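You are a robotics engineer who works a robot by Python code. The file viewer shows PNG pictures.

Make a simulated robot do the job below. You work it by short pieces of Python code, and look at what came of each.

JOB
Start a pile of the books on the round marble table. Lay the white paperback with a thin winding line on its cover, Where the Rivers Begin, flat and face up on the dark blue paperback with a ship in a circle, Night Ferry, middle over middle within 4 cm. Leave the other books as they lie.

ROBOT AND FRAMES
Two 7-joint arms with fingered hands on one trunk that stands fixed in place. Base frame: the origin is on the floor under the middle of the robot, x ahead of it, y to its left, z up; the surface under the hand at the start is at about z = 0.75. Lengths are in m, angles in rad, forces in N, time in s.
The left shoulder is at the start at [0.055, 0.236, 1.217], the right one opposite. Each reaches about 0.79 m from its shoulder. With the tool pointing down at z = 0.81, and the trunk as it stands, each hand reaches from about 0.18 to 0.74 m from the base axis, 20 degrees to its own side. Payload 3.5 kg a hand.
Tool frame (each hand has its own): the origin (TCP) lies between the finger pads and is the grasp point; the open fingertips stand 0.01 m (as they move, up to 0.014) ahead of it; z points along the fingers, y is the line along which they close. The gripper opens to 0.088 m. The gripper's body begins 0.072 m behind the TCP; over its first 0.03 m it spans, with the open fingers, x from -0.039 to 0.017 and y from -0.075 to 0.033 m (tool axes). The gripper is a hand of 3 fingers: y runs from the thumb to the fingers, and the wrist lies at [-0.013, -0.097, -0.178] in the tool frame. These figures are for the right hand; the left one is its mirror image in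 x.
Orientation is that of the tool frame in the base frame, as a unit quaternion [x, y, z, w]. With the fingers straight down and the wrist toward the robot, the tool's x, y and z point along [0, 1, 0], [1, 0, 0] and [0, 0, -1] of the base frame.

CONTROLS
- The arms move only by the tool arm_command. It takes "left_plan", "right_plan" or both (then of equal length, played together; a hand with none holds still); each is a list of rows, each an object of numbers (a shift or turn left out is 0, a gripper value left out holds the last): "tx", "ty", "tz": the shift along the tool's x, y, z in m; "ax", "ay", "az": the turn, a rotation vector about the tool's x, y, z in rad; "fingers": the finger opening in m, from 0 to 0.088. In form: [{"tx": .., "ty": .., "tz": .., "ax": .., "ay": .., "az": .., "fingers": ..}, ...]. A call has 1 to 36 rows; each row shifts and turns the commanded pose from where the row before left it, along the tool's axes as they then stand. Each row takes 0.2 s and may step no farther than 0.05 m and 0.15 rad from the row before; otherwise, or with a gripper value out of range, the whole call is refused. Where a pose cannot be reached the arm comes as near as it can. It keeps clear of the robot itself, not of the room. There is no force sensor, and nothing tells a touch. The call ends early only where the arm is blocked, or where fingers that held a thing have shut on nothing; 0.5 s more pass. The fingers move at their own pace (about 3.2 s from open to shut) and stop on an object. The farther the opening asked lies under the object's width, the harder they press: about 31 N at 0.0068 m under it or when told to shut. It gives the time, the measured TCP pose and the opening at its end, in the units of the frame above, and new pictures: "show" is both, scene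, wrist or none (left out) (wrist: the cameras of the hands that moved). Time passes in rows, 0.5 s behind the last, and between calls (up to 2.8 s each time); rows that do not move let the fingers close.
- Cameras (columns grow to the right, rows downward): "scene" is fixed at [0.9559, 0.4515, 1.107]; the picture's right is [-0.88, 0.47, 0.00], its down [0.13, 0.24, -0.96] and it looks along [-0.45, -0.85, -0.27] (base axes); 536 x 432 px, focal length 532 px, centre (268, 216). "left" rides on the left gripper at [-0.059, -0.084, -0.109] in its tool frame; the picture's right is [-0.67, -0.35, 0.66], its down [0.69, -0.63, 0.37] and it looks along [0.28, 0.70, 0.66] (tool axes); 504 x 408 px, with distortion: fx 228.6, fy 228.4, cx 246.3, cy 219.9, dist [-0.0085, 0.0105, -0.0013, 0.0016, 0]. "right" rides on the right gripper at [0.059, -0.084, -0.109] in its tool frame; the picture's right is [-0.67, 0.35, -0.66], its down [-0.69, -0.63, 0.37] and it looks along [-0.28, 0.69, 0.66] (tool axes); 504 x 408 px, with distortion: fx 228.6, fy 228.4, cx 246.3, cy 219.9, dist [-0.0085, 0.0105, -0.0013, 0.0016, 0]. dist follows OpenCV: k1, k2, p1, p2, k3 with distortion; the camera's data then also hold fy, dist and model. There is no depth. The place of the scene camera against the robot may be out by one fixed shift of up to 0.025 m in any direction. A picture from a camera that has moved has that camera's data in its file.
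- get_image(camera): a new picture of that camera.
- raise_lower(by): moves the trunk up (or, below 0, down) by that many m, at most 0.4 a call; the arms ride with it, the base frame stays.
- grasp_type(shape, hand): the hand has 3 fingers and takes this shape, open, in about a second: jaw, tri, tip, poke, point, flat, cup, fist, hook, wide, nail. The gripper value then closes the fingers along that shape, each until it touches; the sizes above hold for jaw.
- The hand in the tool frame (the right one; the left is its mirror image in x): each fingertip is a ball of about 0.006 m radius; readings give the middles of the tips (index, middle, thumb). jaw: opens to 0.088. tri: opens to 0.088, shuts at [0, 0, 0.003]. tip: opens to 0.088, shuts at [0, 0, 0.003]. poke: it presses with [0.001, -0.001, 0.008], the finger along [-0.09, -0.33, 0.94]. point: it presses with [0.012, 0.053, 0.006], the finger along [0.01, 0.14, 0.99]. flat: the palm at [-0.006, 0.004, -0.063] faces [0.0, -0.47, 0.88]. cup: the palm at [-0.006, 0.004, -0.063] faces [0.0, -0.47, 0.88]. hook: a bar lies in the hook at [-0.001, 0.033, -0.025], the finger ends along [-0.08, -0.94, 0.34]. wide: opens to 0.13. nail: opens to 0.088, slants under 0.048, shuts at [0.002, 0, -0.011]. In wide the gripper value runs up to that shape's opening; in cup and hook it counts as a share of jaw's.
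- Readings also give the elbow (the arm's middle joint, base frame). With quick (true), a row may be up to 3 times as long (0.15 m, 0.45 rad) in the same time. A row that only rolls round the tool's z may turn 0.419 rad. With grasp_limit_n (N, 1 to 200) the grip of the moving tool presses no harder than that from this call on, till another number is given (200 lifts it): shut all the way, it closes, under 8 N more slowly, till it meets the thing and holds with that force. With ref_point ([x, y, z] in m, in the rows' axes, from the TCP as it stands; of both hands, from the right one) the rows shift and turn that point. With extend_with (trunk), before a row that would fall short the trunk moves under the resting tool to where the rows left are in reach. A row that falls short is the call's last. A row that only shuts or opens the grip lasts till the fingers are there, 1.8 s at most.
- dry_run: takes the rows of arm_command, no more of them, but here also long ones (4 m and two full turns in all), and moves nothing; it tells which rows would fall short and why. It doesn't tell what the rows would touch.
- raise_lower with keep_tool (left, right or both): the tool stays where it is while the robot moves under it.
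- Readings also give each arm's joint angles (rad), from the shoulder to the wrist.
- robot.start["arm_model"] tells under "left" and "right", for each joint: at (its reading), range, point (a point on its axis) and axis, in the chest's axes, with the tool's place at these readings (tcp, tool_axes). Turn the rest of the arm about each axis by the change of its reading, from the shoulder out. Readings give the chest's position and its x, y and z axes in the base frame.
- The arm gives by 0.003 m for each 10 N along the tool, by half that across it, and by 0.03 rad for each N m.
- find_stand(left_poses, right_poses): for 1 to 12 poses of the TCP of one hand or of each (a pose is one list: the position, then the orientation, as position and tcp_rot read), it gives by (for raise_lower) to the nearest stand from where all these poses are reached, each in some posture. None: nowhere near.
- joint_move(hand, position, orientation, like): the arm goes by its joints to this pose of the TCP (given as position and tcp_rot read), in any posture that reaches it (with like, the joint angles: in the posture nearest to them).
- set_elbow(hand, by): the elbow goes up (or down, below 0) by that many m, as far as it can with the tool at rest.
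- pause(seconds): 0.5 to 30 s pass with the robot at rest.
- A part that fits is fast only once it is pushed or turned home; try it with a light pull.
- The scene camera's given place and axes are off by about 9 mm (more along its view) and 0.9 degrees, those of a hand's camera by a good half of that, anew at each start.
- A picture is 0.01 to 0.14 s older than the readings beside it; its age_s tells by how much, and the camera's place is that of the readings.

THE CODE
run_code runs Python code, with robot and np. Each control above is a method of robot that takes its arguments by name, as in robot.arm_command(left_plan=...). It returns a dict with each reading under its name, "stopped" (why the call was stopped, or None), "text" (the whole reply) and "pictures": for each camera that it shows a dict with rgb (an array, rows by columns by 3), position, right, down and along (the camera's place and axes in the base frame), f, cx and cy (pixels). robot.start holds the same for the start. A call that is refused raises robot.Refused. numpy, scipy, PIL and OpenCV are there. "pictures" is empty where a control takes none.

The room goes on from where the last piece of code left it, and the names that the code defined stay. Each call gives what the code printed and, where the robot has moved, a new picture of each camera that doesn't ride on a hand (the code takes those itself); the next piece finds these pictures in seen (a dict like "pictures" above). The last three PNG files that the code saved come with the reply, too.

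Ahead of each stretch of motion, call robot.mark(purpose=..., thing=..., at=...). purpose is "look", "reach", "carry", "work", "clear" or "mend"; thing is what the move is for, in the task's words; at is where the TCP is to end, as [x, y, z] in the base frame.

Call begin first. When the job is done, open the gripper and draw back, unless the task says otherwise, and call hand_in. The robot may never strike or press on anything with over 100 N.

Request:
begin()

```text
The code runs in /workdir/runs/start0.
time: 0.0
left_position: [0.5399, -0.0352, 1.1284]
left_tcp_rot: [0.707, 0.707, 0.0, -0.001]
left_finger_gap: 0.0874
left_shape: jaw
left_fingertips: [[-0.0052, 0.0493, 0.0023], [0.0088, 0.0498, 0.0042], [-0.0007, -0.0497, 0.0013]]
left_joint angles: [1.389, 0.22, -0.623, 1.492, 1.443, -2.426, 1.92]
left_elbow: [0.3502, 0.2041, 1.1525]
right_position: [0.2934, -0.3819, 1.0009]
right_tcp_rot: [0.707, 0.707, 0.0, -0.001]
right_finger_gap: 0.0878
right_shape: jaw
right_fingertips: [[0.0049, 0.0486, 0.0025], [-0.0093, 0.0496, 0.0031], [0.0004, -0.0504, 0.0018]]
right_joint angles: [-0.958, 1.466, 0.778, 2.513, 1.271, -1.045, 1.105]
right_elbow: [-0.0489, -0.5344, 1.2329]
trunk travel left (down, up): [-0.28, 0.174]
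chest position: [-0.0024, -0.0033, 1.21]
chest axes: [[0.9965, -0.0003, -0.0835], [0.0004, 1.0, 0.0017], [0.0835, -0.0017, 0.9965]]
at 0 s; pictures: scene
```

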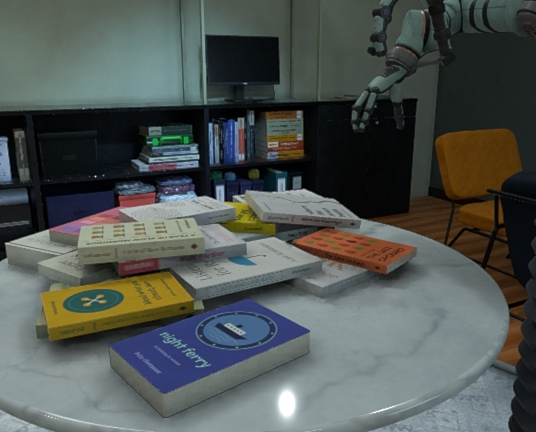

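```python
from PIL import Image
import cv2
print(robot.start.keys())
print(robot.start['arm_model'])
P={}
for c in ['scene','left','right']:
    r=robot.get_image(camera=c)
    p=r['pictures'][c]; P[c]=p
    print(c,{k:v for k,v in p.items() if k!='rgb'})
    im=Image.fromarray(p['rgb']); im=im.resize((im.width*2,im.height*2),Image.LANCZOS); im.save(c+'0.png')
```

```text
dict_keys(['stopped', 'text', 'time', 'left_position', 'left_tcp_rot', 'left_finger_gap', 'left_shape', 'left_fingertips', 'left_joint angles', 'left_elbow', 'right_position', 'right_tcp_rot', 'right_finger_gap', 'right_shape', 'right_fingertips', 'right_joint angles', 'right_elbow', 'trunk travel left (down, up)', 'chest position', 'chest axes', 'pictures', 'arm_model'])
{'left': {'at': [1.38893, 0.22009, -0.62256, 1.49226, 1.44304, -2.42583, 1.91934], 'range': [[-1.15192, 2.96706], [-0.40143, 2.56563], [-2.56563, 2.56563], [0.03491, 2.51327], [-2.86234, 2.86234], [-2.86234, 2.86234], [-3.00197, 3.00197]], 'point': [[0.0381, 0.1751, -0.0042], [0.0577, 0.2376, 0.0113], [0.1463, 0.2355, -0.0062], [0.3559, 0.2077, -0.0298], [0.4, 0.1363, 0.0167], [0.4343, -0.0177, 0.1302], [0.471, -0.0178, 0.0892]], 'axis': [[0.0004, -0.9558, -0.2939], [0.1791, -0.2891, 0.9404], [-0.9807, 0.0235, 0.194], [-0.168, -0.6088, -0.7753], [-0.1765, 0.7923, -0.584], [-0.9398, 0.2959, -0.171], [-0.6671, 0.0022, 0.745]], 'slides': [False, False, False, False, False, False, False], 'tcp': [0.5459, -0.0309, -0.0388], 'tool_axes': [[0.0006, 1.0, -0.0024], [0.9964, -0.0004, 0.0844], [0.0844, -0.0024, -0.9964]]}, 'right': {'at': [-0.95819, 1.46643, 0.77807, 2.51258, 1.27112, -1.04545, 1.10497], 'range': [[-1.15192, 2.96706], [-0.40143, 2.56563], [-2.56563, 2.56563], [0.03491, 2.51327], [-2.86234, 2.86234], [-2.86234, 2.86234], [-3.00197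, 3.00197]], 'point': [[0.038, -0.171, -0.0036], [0.0217, -0.2358, 0.0045], [-0.0074, -0.3212, 0.0096], [-0.0482, -0.5298, 0.0181], [0.0425, -0.5012, 0.0058], [0.2004, -0.39, -0.0166], [0.2371, -0.3901, -0.0576]], 'axis': [[-0.0007, -0.9548, 0.2971], [-0.5765, 0.2432, 0.7801], [-0.3221, -0.945, 0.0565], [0.1302, 0.0149, 0.9914], [0.8121, 0.572, -0.1153], [0.9101, -0.3887, 0.1441], [0.6667, -0.0021, -0.7453]], 'slides': [False, False, False, False, False, False, False], 'tcp': [0.3119, -0.3778, -0.1857], 'tool_axes': [[0.0001, 1.0, -0.0027], [0.9965, 0.0001, 0.0839], [0.0839, -0.0027, -0.9965]]}}
scene {'position': array([0.9559, 0.4515, 1.107 ]), 'right': array([-0.8849,  0.4657,  0.    ]), 'down': array([ 0.1256,  0.2387, -0.9629]), 'along': array([-0.4484, -0.8521, -0.2698]), 'f': 531.9, 'cx': 268.0, 'cy': 216.0, 'age_s': 0.043}
left {'position': array([ 0.4568, -0.0937,  1.2385]), 'right': array([-0.3498, -0.6695, -0.6554]), 'down': array([-0.6301,  0.6858, -0.3643]), 'along': array([ 0.6933,  0.2855, -0.6616]), 'f': 228.6, 'cx': 246.3, 'cy': 219.9, 'fy': 228.4, 'dist': array([-0.0085,  0.0105, -0.0013,  0.0016,  0.    ]), 'model': 'radial', 'age_s': 0.037}
right {'position': array([ 0.2093, -0.3222,  1.1108]), 'right': array([ 0.3488, -0.67  ,  0.6554]), 'down': array([-0.63  , -0.6853, -0.3653]), 'along': array([ 0.6938, -0.2855, -0.6611]), 'f': 228.6, 'cx': 246.3, 'cy': 219.9, 'fy': 228.4, 'dist': array([-0.0085,  0.0105, -0.0013,  0.0016,  0.    ]), 'model': 'radial', 'age_s': 0.043}
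at 0 s; pictures: scene0.png, left0.png, right0.png
```

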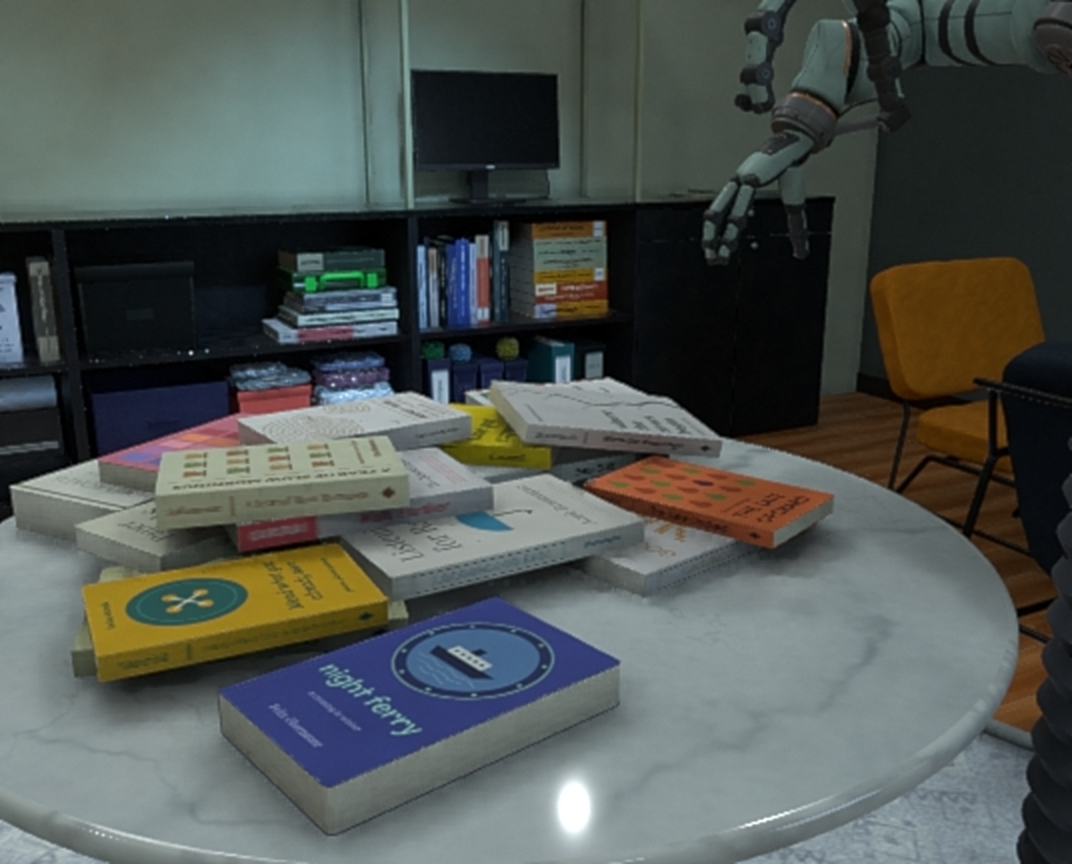

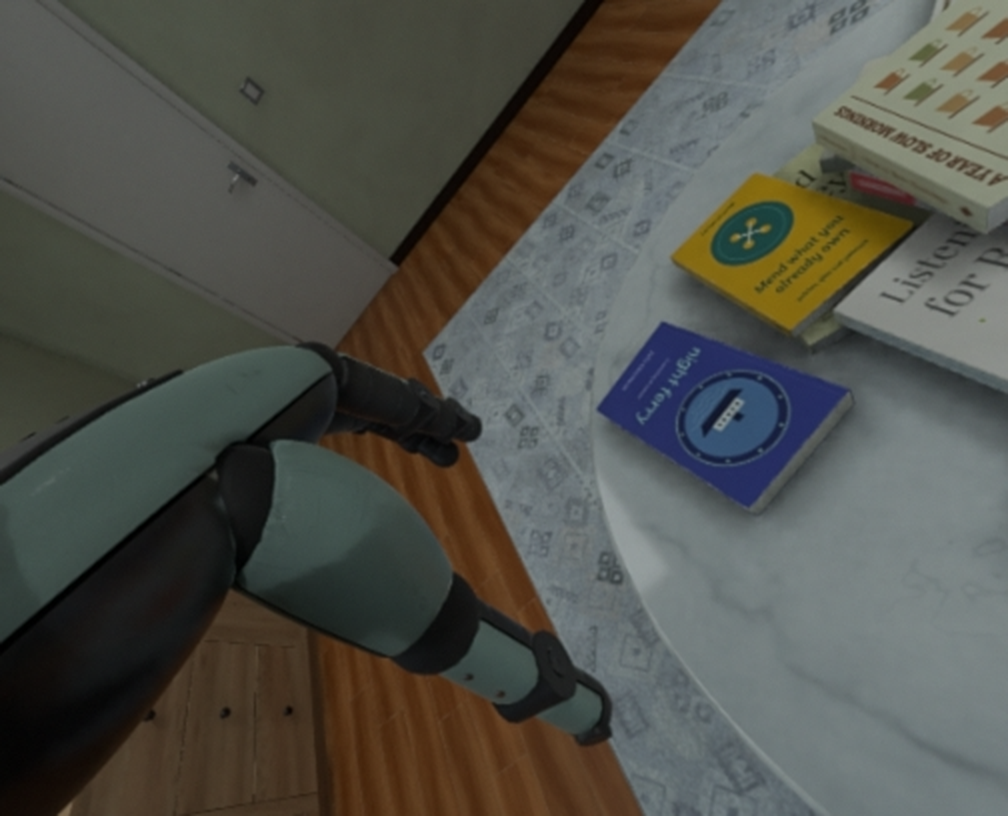

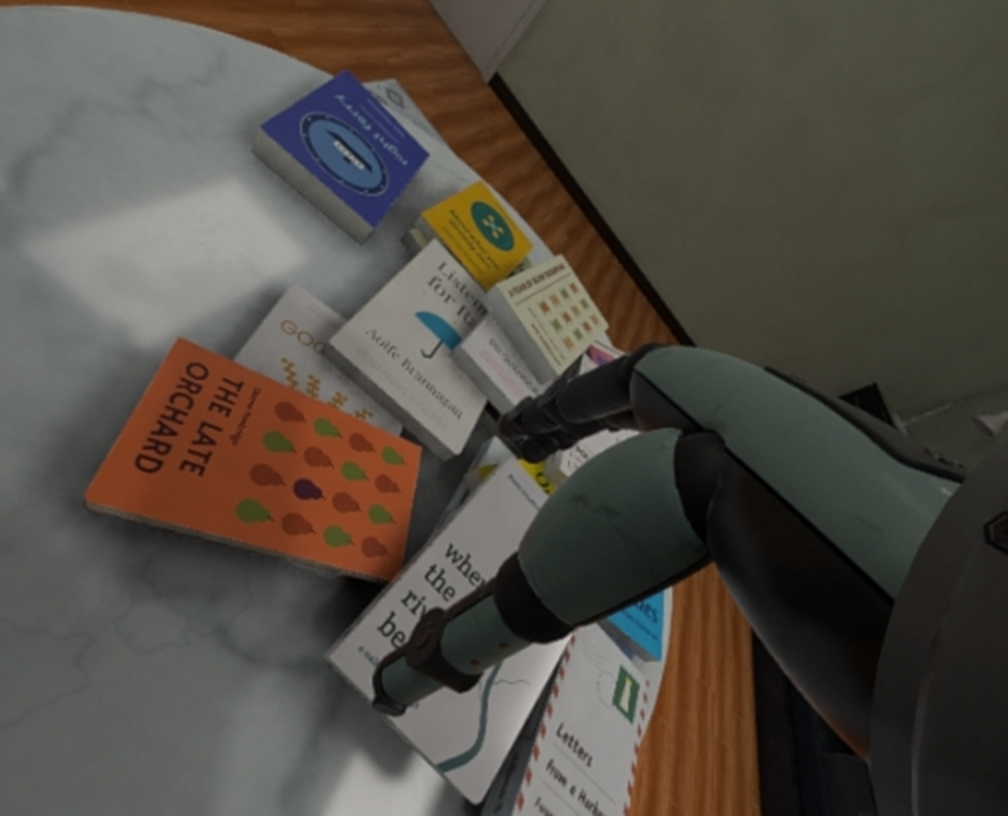

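```python
def grab(c,n=6):
    ims=[];
    for i in range(n):
        p=robot.get_image(camera=c)['pictures'][c]; ims.append(p['rgb'].astype(float))
    p=dict(p); p['rgb']=np.clip(np.mean(ims,0),0,255).astype(np.uint8); return p
for c in P: P[c]=grab(c)
from PIL import ImageDraw
def crop(p,box,s,name,gain=1.0,pts=None,grid=10):
    a=np.clip(255*((p['rgb']/255.)**(1/gain)),0,255).astype(np.uint8)
    im=Image.fromarray(a).crop(box); im=im.resize((im.width*s,im.height*s),Image.BICUBIC)
    d=ImageDraw.Draw(im)
    for x in range((box[0]//grid+1)*grid,box[2],grid):
        X=(x-box[0]+.5)*s; d.line([(X,0),(X,8)],fill='yellow'); d.text((X-8,9),str(x),fill='yellow')
    for y in range((box[1]//grid+1)*grid,box[3],grid):
        Y=(y-box[1]+.5)*s; d.line([(0,Y),(8,Y)],fill='yellow'); d.text((9,Y-5),str(y),fill='yellow')
    if pts is not None:
        for i,(u,v) in enumerate(pts):
            X=(u-box[0]+.5)*s;Y=(v-box[1]+.5)*s
            d.ellipse([X-3,Y-3,X+3,Y+3],outline='red'); d.text((X+4,Y+2),str(i),fill='red')
    im.save(name)
crop(P['scene'],(220,170,390,280),7,'a.png',1.3)
crop(P['right'],(150,210,350,408),5,'b.png',1.4)
crop(P['scene'],(95,285,325,430),5,'c.png',1.2)
```

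```text
at 0 s; pictures: a.png, b.png, c.png
```

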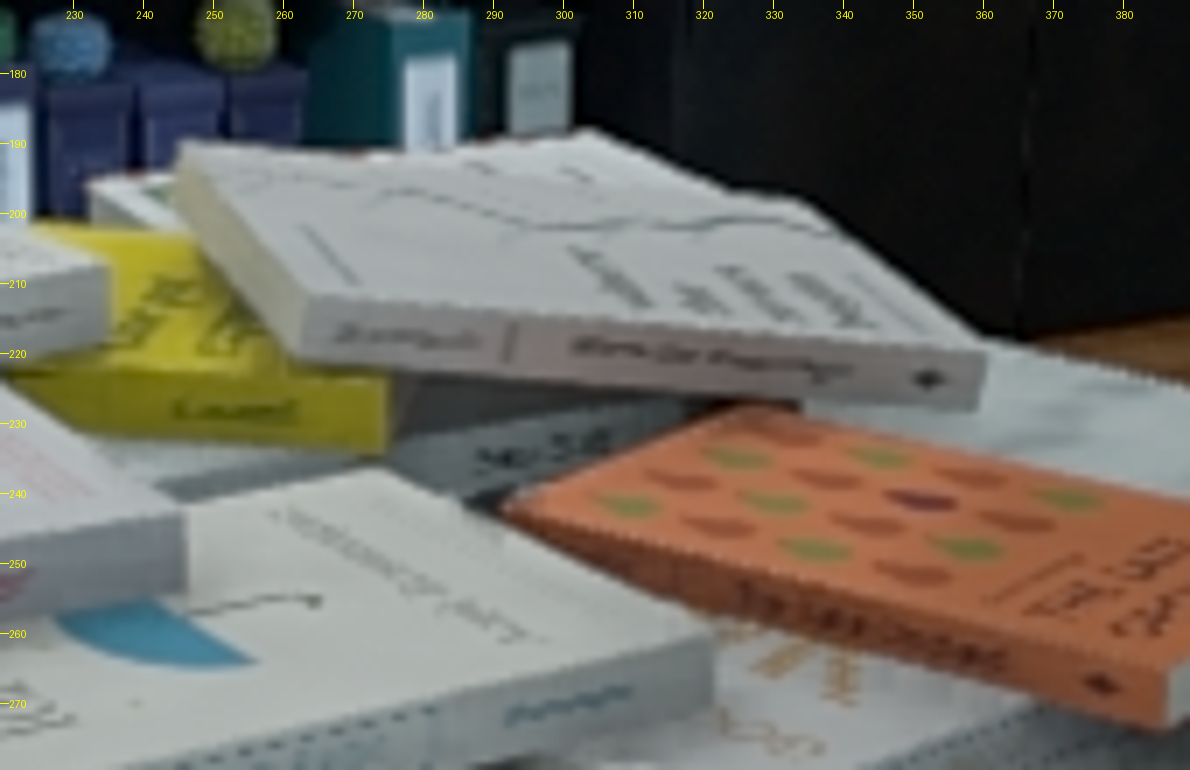

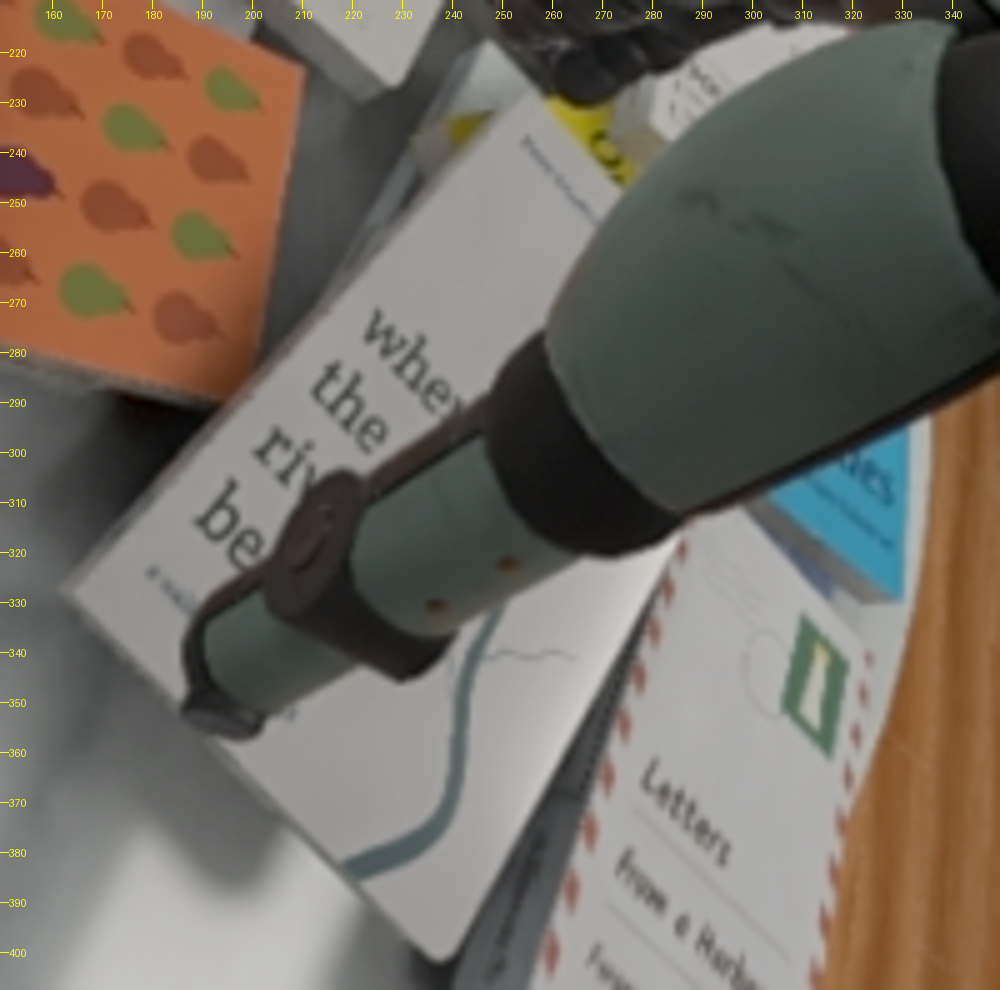

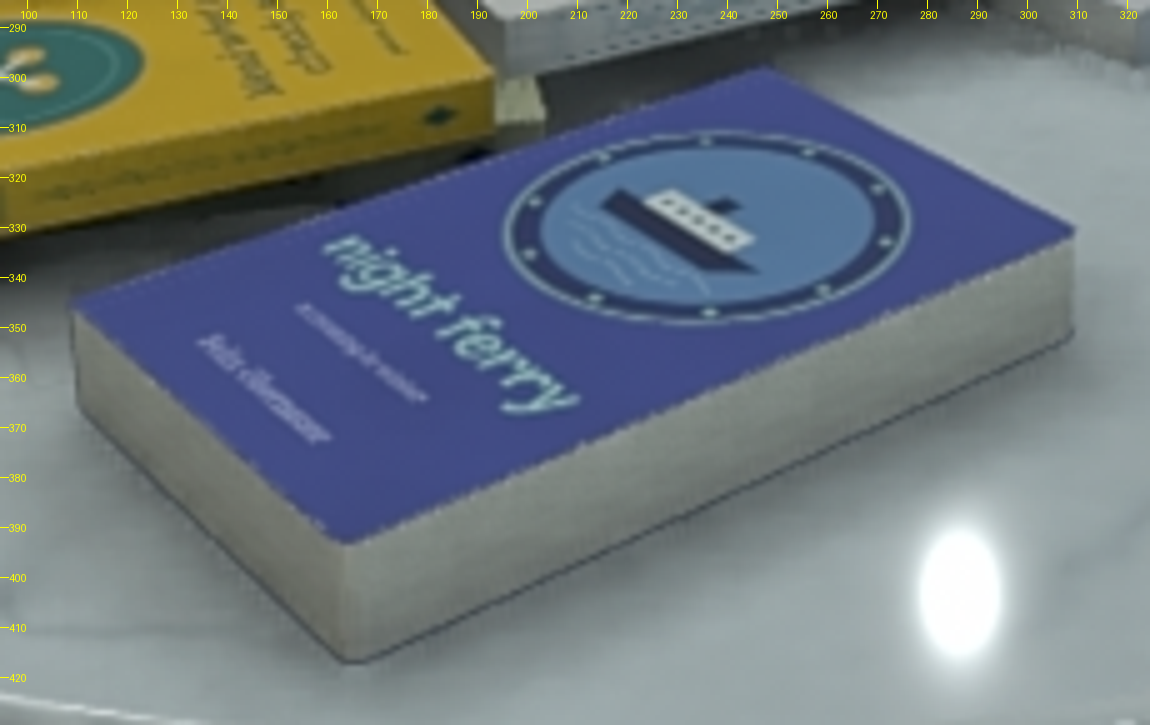

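```python
crop(P['left'],(285,70,504,270),5,'a.png',1.4)
crop(P['right'],(110,20,320,200),5,'b.png',1.4)
crop(P['right'],(30,130,260,340),5,'c.png',1.4)
```

```text
at 0 s; pictures: a.png, b.png, c.png
```

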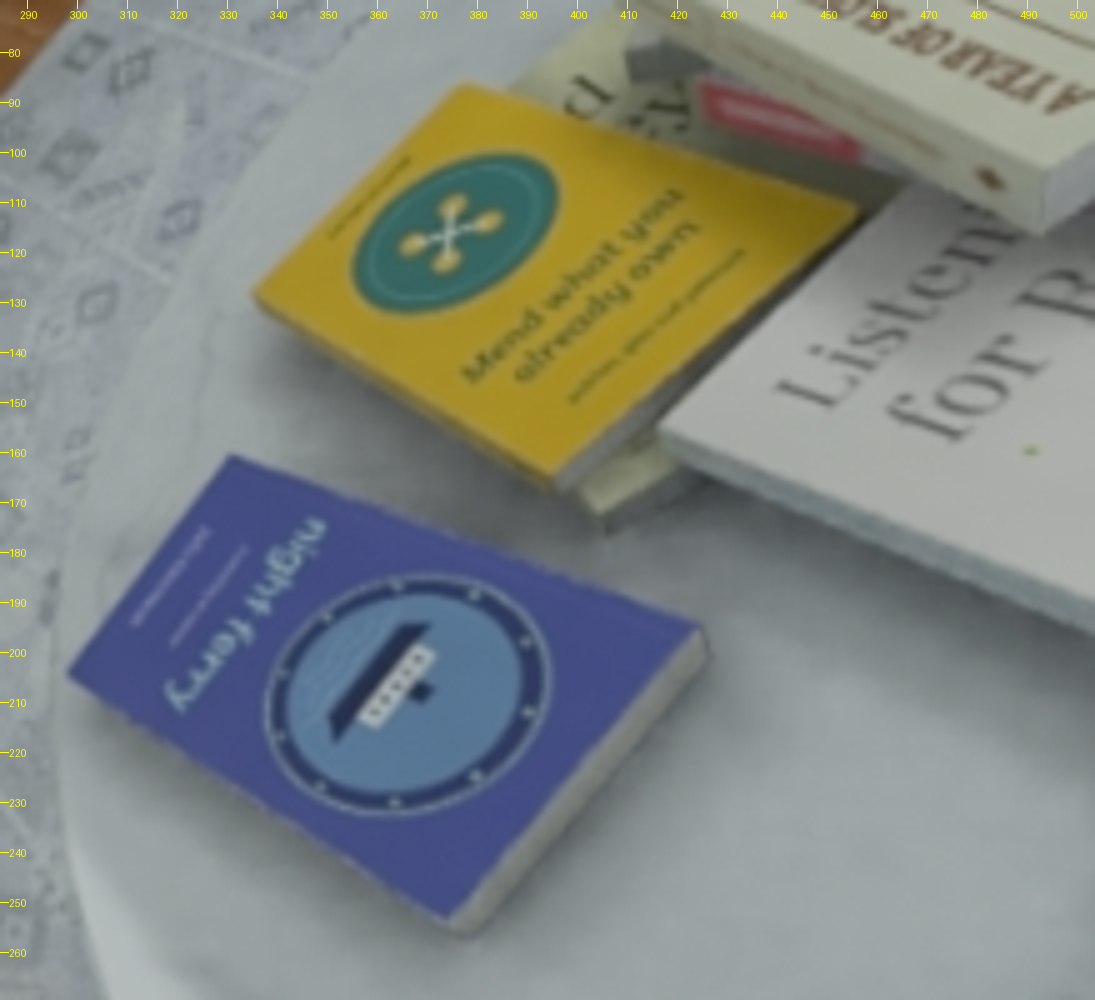

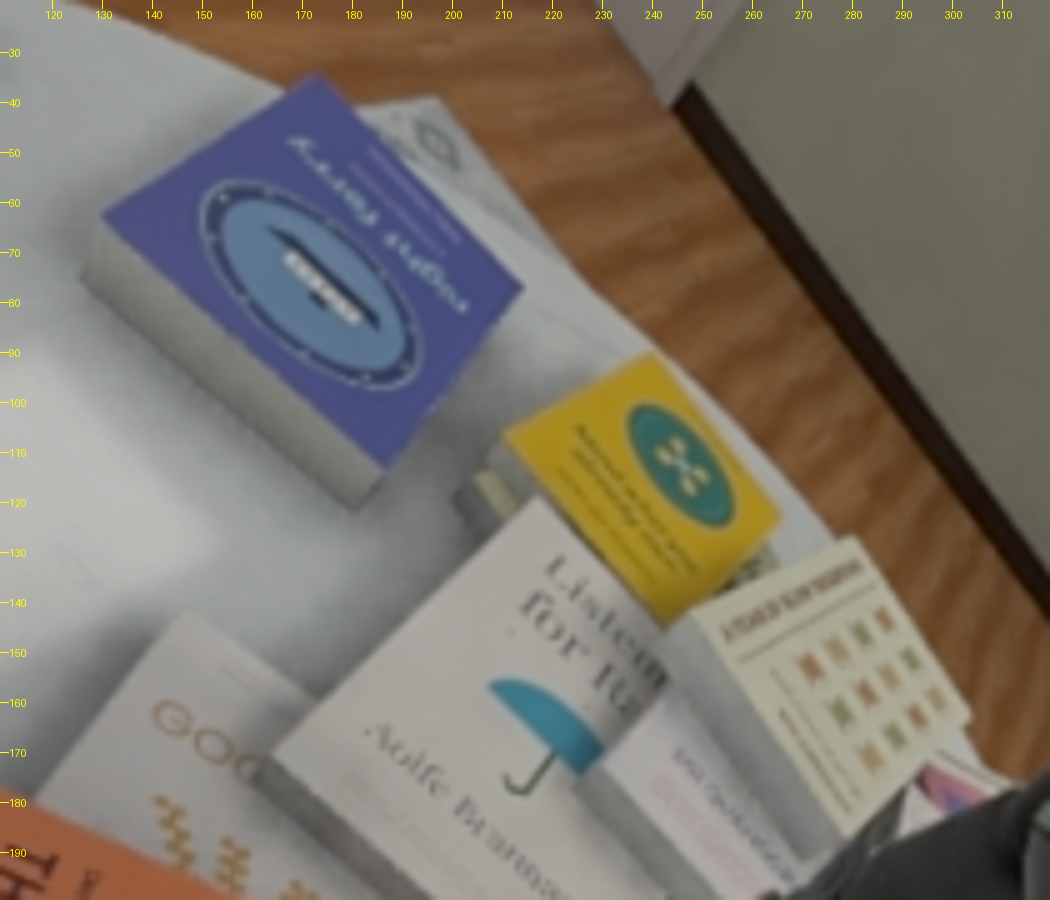

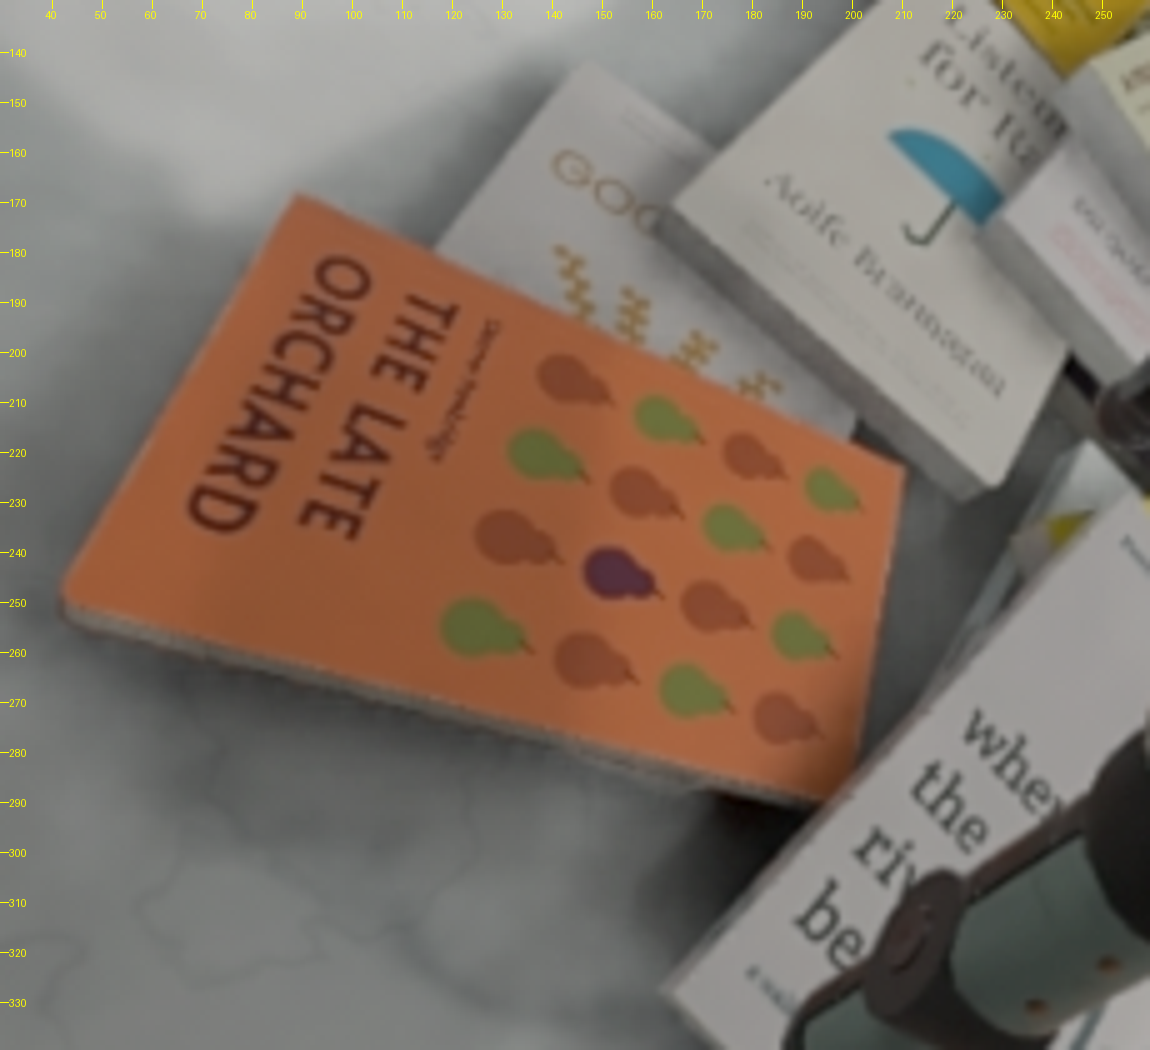

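```python
from scipy.spatial.transform import Rotation as Rot
from scipy.optimize import least_squares
np.set_printoptions(precision=4,suppress=True,linewidth=150)
def camRT(p,d=None):
    R=np.array([p['right'],p['down'],p['along']]).T
    U,_,Vt=np.linalg.svd(R);R=U@Vt
    t=np.array(p['position'],float)
    if d is not None:
        t=t+R@d[:3]; R=R@Rot.from_rotvec(d[3:6]).as_matrix()
    return R,t
def proj(p,X,d=None):
    R,t=camRT(p,d); Y=(np.atleast_2d(X)-t)@R
    x=Y[:,0]/Y[:,2];y=Y[:,1]/Y[:,2]
    if 'dist' in p:
        k1,k2,p1,p2,k3=p['dist'];r2=x*x+y*y;k=1+k1*r2+k2*r2*r2
        x,y=x*k+2*p1*x*y+p2*(r2+2*x*x),y*k+p1*(r2+2*y*y)+2*p2*x*y
    return np.c_[p['f']*x+p['cx'],p.get('fy',p['f'])*y+p['cy']]
def ray(p,uv,d=None):
    R,t=camRT(p,d)
    K=np.array([[p['f'],0,p['cx']],[0,p.get('fy',p['f']),p['cy']],[0,0,1]])
    n=cv2.undistortPoints(np.array([[uv]],float),K,np.array(p.get('dist',np.zeros(5)),float))[0,0]
    v=R@np.array([n[0],n[1],1]);return t,v/np.linalg.norm(v)
def onz(p,uv,z,d=None):
    t,v=ray(p,uv,d);return t+v*(z-t[2])/v[2]
obs={
'nA':{'scene':(108.5,345.1),'left':(330.7,160.1),'right':(214.5,76.9)},
'nB':{'scene':(163.9,393.7),'left':(297.7,204.3),'right':(172.9,33.7)},
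'nC':{'scene':(310.1,330.3),'left':(374.3,253.7),'right':(129.7,62.5)},
'nD':{'scene':(247.5,297.5),'left':(424.7,194.3),'right':(186.9,113.7)},
'nCb':{'scene':(309.3,351.9),'right':(125.7,75.3)},
'y1':{'scene':(47.5,327),'left':(334.9,128.1),'right':(239.9,89.7)},
'y2':{'scene':(40,292.5),'left':(377.7,85.9),'right':(265.7,122.5)},
'y3':{'scene':(168,271.5),'left':(456.5,110.9),'right':(242.9,145.1)},
'y4':{'scene':(193.3,298.5),'left':(395.1,164.7),'right':(209.9,106.1)},
'oBL':{'scene':(386.4,264.9),'right':(88.9,167.9)},
'oBR':{'scene':(416,246.5),'right':(41.5,247.9)},
'oTL':{'scene':(291.2,242.1),'right':(210.9,223.1)},
'oP':{'scene':(351.2,241.1),'right':(152.9,244.1)},
'lBL':{'scene':(321.2,259.5),'right':(164.1,170.1)},
'lBR':{'scene':(273.5,236.2),'right':(228.9,226.5)},
'lTL':{'scene':(195,288.5),'right':(216.9,118.7),'left':(415.9,154.9)},
'rTL':{'scene':(263.2,211.4),'right':(256.1,228.1)},
'rBL':{'scene':(360.6,219.5),'right':(163.1,328.9)},
'rBR':{'scene':(333.8,197.8),'right':(237.9,403.1)},
'rRiv':{'scene':(339.2,203.4),'right':(219.1,384.1)},
}
def tri(o,D=None):
    A=np.zeros((3,3));b=np.zeros(3)
    for c,uv in o.items():
        t,v=ray(P[c],uv,None if D is None else D[camof(c)]);M=np.eye(3)-np.outer(v,v);A+=M;b+=M@t
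    return np.linalg.solve(A,b)
def camof(c): return c.rstrip('0123456789')
cams=['scene','left','right']
def BA(obs,verbose=True):
    names=list(obs)
    x0=np.r_[np.zeros(18),np.concatenate([tri(obs[n]) for n in names])]
    sig={'scene':np.r_[[.015]*3,[.012]*3],'left':np.r_[[.004]*3,[.007]*3],'right':np.r_[[.004]*3,[.007]*3]}
    def f(x):
        D={c:x[6*i:6*i+6] for i,c in enumerate(cams)};X=dict(zip(names,x[18:].reshape(-1,3)));r=[]
        for n in names:
            for c,uv in obs[n].items(): r+=list((proj(P[c],X[n],D[camof(c)])[0]-uv)/0.7)
        for c in cams:r+=list(D[c]/sig[c])
        zs=np.array([X[n][2] for n in['nA','nB','nC','nD']]);r+=list((zs-zs.mean())/.0007)
        return np.array(r)
    s=least_squares(f,x0,loss='soft_l1');x=s.x
    D={c:x[6*i:6*i+6] for i,c in enumerate(cams)};X=dict(zip(names,x[18:].reshape(-1,3)))
    if verbose:
        print(D,s.cost)
        for n in names: print(n,X[n],[np.round(proj(P[c],X[n],D[camof(c)])[0]-uv,1) for c,uv in obs[n].items()])
    return D,X
D,X=BA(obs)
nn=np.linalg.norm
print('NF',nn(X['nA']-X['nB']),nn(X['nC']-X['nD']),nn(X['nA']-X['nD']),nn(X['nB']-X['nC']),np.mean([X[n] for n in['nA','nB','nC','nD']],0))
a=X['rTL']-X['rBL'];b=X['rBR']-X['rBL'];print(a,b,nn(a),nn(b),a@b/nn(a)/nn(b), np.cross(b,a)/nn(np.cross(a,b)))
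```

```text
{'scene': array([-0.0187, -0.0012,  0.008 ,  0.0088,  0.0063, -0.0008]), 'left': array([ 0.0005, -0.0003,  0.003 , -0.0035, -0.0043, -0.0001]), 'right': array([ 0.    ,  0.0003, -0.0043,  0.0063,  0.0027, -0.0003])} 8.552240280581973
nA [ 0.8649 -0.1683  0.7862] [array([-0.1, -0.2]), array([0.2, 0.1]), array([-0.2, -0.2])]
nB [ 0.8363 -0.0385  0.7863] [array([-0.1, -0.1]), array([-0.1,  0.4]), array([-0.1,  0.2])]
nC [ 0.6278 -0.0857  0.7862] [array([0.3, 0. ]), array([-0.2, -0.3]), array([0.1, 0.2])]
nD [ 0.6548 -0.2151  0.7863] [array([-0.1,  0.2]), array([ 0.3, -0.1]), array([-0.2, -0.4])]
nCb [ 0.6286 -0.0862  0.7555] [array([-0.1, -0.1]), array([-0.2,  0. ])]
y1 [ 0.9256 -0.2332  0.7948] [array([0.2, 0.3]), array([ 0.1, -0.3]), array([ 0.3, -0.4])]
y2 [ 0.9223 -0.3564  0.7943] [array([0.1, 0.1]), array([-0.3,  0. ]), array([0.5, 0.3])]
y3 [ 0.731  -0.3515  0.7951] [array([-0.1, -0.4]), array([-0.1,  1.2]), array([0.8, 0.6])]
y4 [ 0.7326 -0.2295  0.7953] [array([0.2, 0.2]), array([-0. , -0.3]), array([ 0.1, -0.1])]
oBL [ 0.394  -0.2159  0.7922] [array([-0.3, -0.1]), array([-0.2,  0. ])]
oBR [ 0.2825 -0.2634  0.7935] [array([0.1, 0. ]), array([0., 0.])]
oTL [ 0.4725 -0.3998  0.7923] [array([-0.4, -0.4]), array([-0.6,  0.1])]
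oP [ 0.3686 -0.3482  0.793 ] [array([-0.2, -0.1]), array([-0.1,  0. ])]
lBL [ 0.4831 -0.2791  0.7965] [array([0., 0.]), array([ 0.1, -0. ])]
lBR [ 0.4932 -0.4315  0.798 ] [array([-0.2, -0.2]), array([-0.3,  0.1])]
lTL [ 0.7185 -0.2612  0.7959] [array([0. , 0.2]), array([-0.1, -0.3]), array([ 0.2, -0.2])]
rTL [ 0.499  -0.4636  0.8411] [array([-0.1, -0.2]), array([-0.2,  0. ])]
rBL [ 0.2843 -0.427   0.8051] [array([0.5, 0.2]), array([ 0.3, -0. ])]
rBR [ 0.2603 -0.5627  0.8219] [array([-0., -0.]), array([-0.,  0.])]
rRiv [ 0.2673 -0.5291  0.8158] [array([0.4, 0.3]), array([ 0.3, -0. ])]
NF 0.13289021275489052 0.13219299478135182 0.21526562626032716 0.21378412152166265 [ 0.7459 -0.1269  0.7862]
[ 0.2147 -0.0366  0.036 ] [-0.0241 -0.1357  0.0168] 0.22070446188591009 0.13887195457132165 0.013068050344949025 [-0.1393  0.1458  0.9795]
at 0 s; pictures: none, as the robot has not moved
```

```python
S=robot.start
def pose(r,h='right'): return np.array(r[h+'_position']),Rot.from_quat(r[h+'_tcp_rot']).as_matrix()
pr,Rr=pose(S);pl,Rl=pose(S,'left')
pts=[pr+Rr@np.array(t) for t in S['right_fingertips']]+[pr,pr+Rr@np.array([-0.013,-0.097,-0.178]),pr+Rr@np.array([-0.006,0.004,-0.063])]+[pl+Rl@np.array(t) for t in S['left_fingertips']]
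uv=proj(P['scene'],np.array(pts),D['scene']);print(uv)
crop(P['scene'],(335,0,475,145),8,'a.png',1.7,uv)
pts=[pr+Rr@np.array(t) for t in S['right_fingertips']]+[pr,pr+Rr@np.array([-0.006,0.004,-0.063])]
uv=proj(P['right'],np.array(pts),D['right']);print(uv,proj(P['right'],np.array(pts)))
crop(P['right'],(170,150,504,400),4,'b.png',1.9,uv,20)
# table rim
rim=[('scene',(508,310)),('scene',(490,362)),('scene',(440,403)),('scene',(480,264)),('scene',(420,234)),('scene',(0,398)),('right',(20,3)),('right',(100,15)),('right',(335,300)),('left',(297,230)),('left',(320,305)),('left',(410,405))]
Q=np.array([onz(P[c],u,0.754,D[c]) for c,u in rim]);print(Q)
s=least_squares(lambda x:nn(Q[:,:2]-x[:2],axis=1)-x[2],[.6,-.4,.45]);print(s.x,s.fun)
```

```text
[[357.9305 131.2905]
 [352.9286 130.9301]
 [396.7922 128.2247]
 [376.6304 128.5   ]
 [416.4122  33.7054]
 [374.7271  95.1137]
 [370.7649  53.0451]
 [378.7296  54.5125]
 [441.4509  53.4741]]
[[257.0366 214.9326]
 [268.0177 226.2319]
 [203.82   336.8535]
 [241.581  263.04  ]
 [333.039  233.9931]] [[257.9685 213.6631]
 [269.1949 225.2148]
 [203.1464 339.8317]
 [242.1558 263.1587]
 [337.1706 233.5598]]
[[ 0.289  -0.0529  0.754 ]
 [ 0.4391  0.0395  0.754 ]
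 [ 0.5592  0.0733  0.754 ]
 [ 0.1624 -0.2155  0.754 ]
 [ 0.1247 -0.4153  0.754 ]
 [ 0.987  -0.1637  0.754 ]
 [ 0.5612  0.0588  0.754 ]
 [ 0.7035  0.0426  0.754 ]
 [ 0.6211 -0.8514  0.754 ]
 [ 0.8038  0.0082  0.754 ]
 [ 0.6239  0.0651  0.754 ]
 [ 0.4368  0.032   0.754 ]]
[ 0.5871 -0.3958  0.4592] [-0.0048  0.0005  0.0107  0.0022  0.0036  0.0032 -0.0039 -0.0056 -0.0024 -0.0008  0.0032 -0.0058]
at 0 s; pictures: a.png, b.png
```

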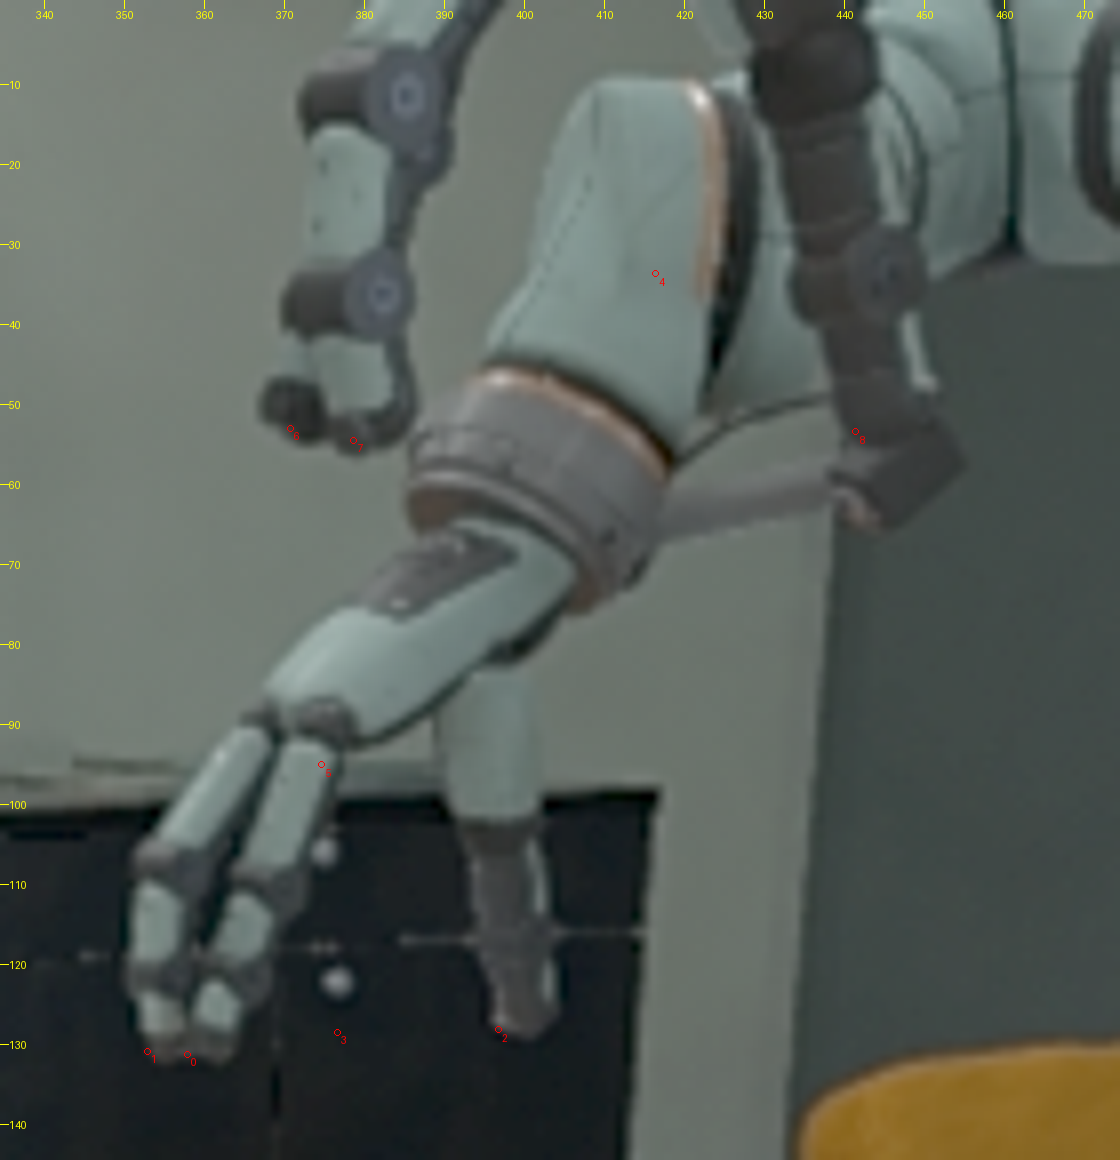

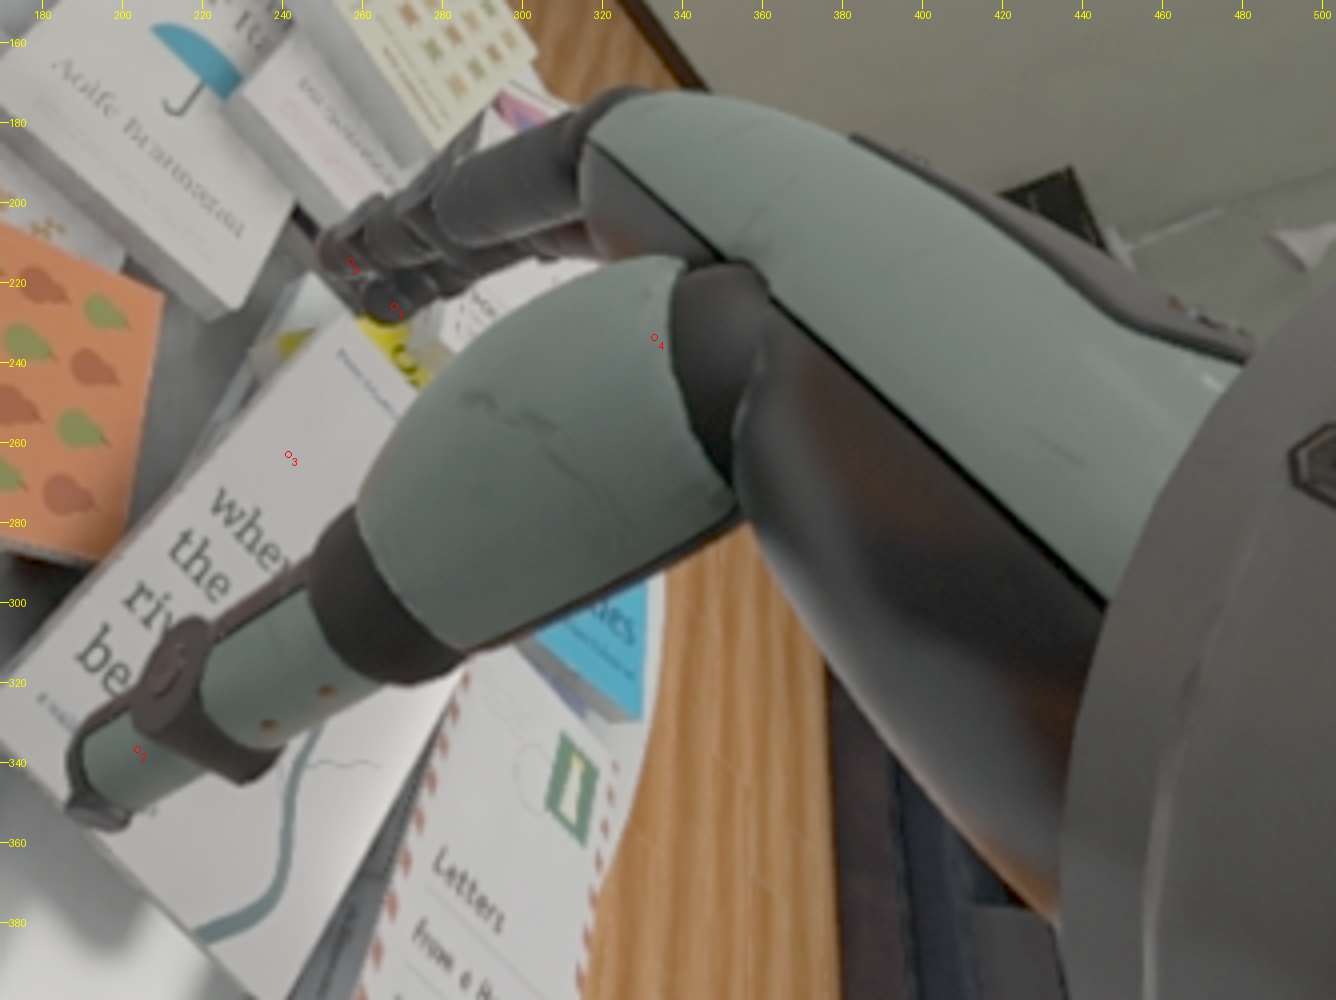

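```python
P['scene']=grab('scene',16)
crop(P['scene'],(225,195,375,255),8,'a.png',1.9)
P['right']=grab('right',12)
crop(P['right'],(150,205,290,345),7,'b.png',2.0)
crop(P['right'],(150,290,345,408),6,'c.png',2.0)
def online(c,uv,p0,dirn):
    t,v=ray(P[c],uv,D[camof(c)]);s=np.linalg.lstsq(np.c_[dirn,-v],t-p0,rcond=None)[0];return s[0]
n=np.cross(b,a)/nn(np.cross(a,b))
print('thick',online('scene',(359,228),X['rBL'],-n),online('scene',(262,220.5),X['rTL'],-n))
print('NF thick',online('scene',(164.5,417.5),X['nB'],np.array([0,0,-1.])),online('scene',(110.1,366.1),X['nA'],np.array([0,0,-1.])))
print('yellow corner',tri({'scene':(275,223),'right':(239,233.5)},D))
for z in(0.775,0.785,0.795,0.8):
    print(z,onz(P['right'],(247.5,217),z,D['right']),onz(P['right'],(232,238),z,D['right']),[onz(P['scene'],u,z,D['scene']) for u in[(241,238),(275,232),(315,226)]])
```

```text
thick 0.01893174073004588 0.019352369267130957
NF thick 0.028280875043343787 0.02878147759427981
yellow corner [ 0.4803 -0.4487  0.8184]
0.775 [ 0.5758 -0.4661  0.775 ] [ 0.4982 -0.4587  0.775 ] [array([ 0.5234, -0.5153,  0.775 ]), array([ 0.4406, -0.5201,  0.775 ]), array([ 0.3394, -0.5191,  0.775 ])]
0.785 [ 0.5649 -0.4618  0.785 ] [ 0.4896 -0.4547  0.785 ] [array([ 0.5369, -0.4865,  0.785 ]), array([ 0.4566, -0.4912,  0.785 ]), array([ 0.3584, -0.4902,  0.785 ])]
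0.795 [ 0.554  -0.4575  0.795 ] [ 0.4809 -0.4506  0.795 ] [array([ 0.5503, -0.4578,  0.795 ]), array([ 0.4725, -0.4623,  0.795 ]), array([ 0.3775, -0.4614,  0.795 ])]
0.8 [ 0.5485 -0.4554  0.8   ] [ 0.4766 -0.4486  0.8   ] [array([ 0.5571, -0.4434,  0.8   ]), array([ 0.4805, -0.4479,  0.8   ]), array([ 0.387, -0.447,  0.8  ])]
at 0 s; pictures: a.png, b.png, c.png
```

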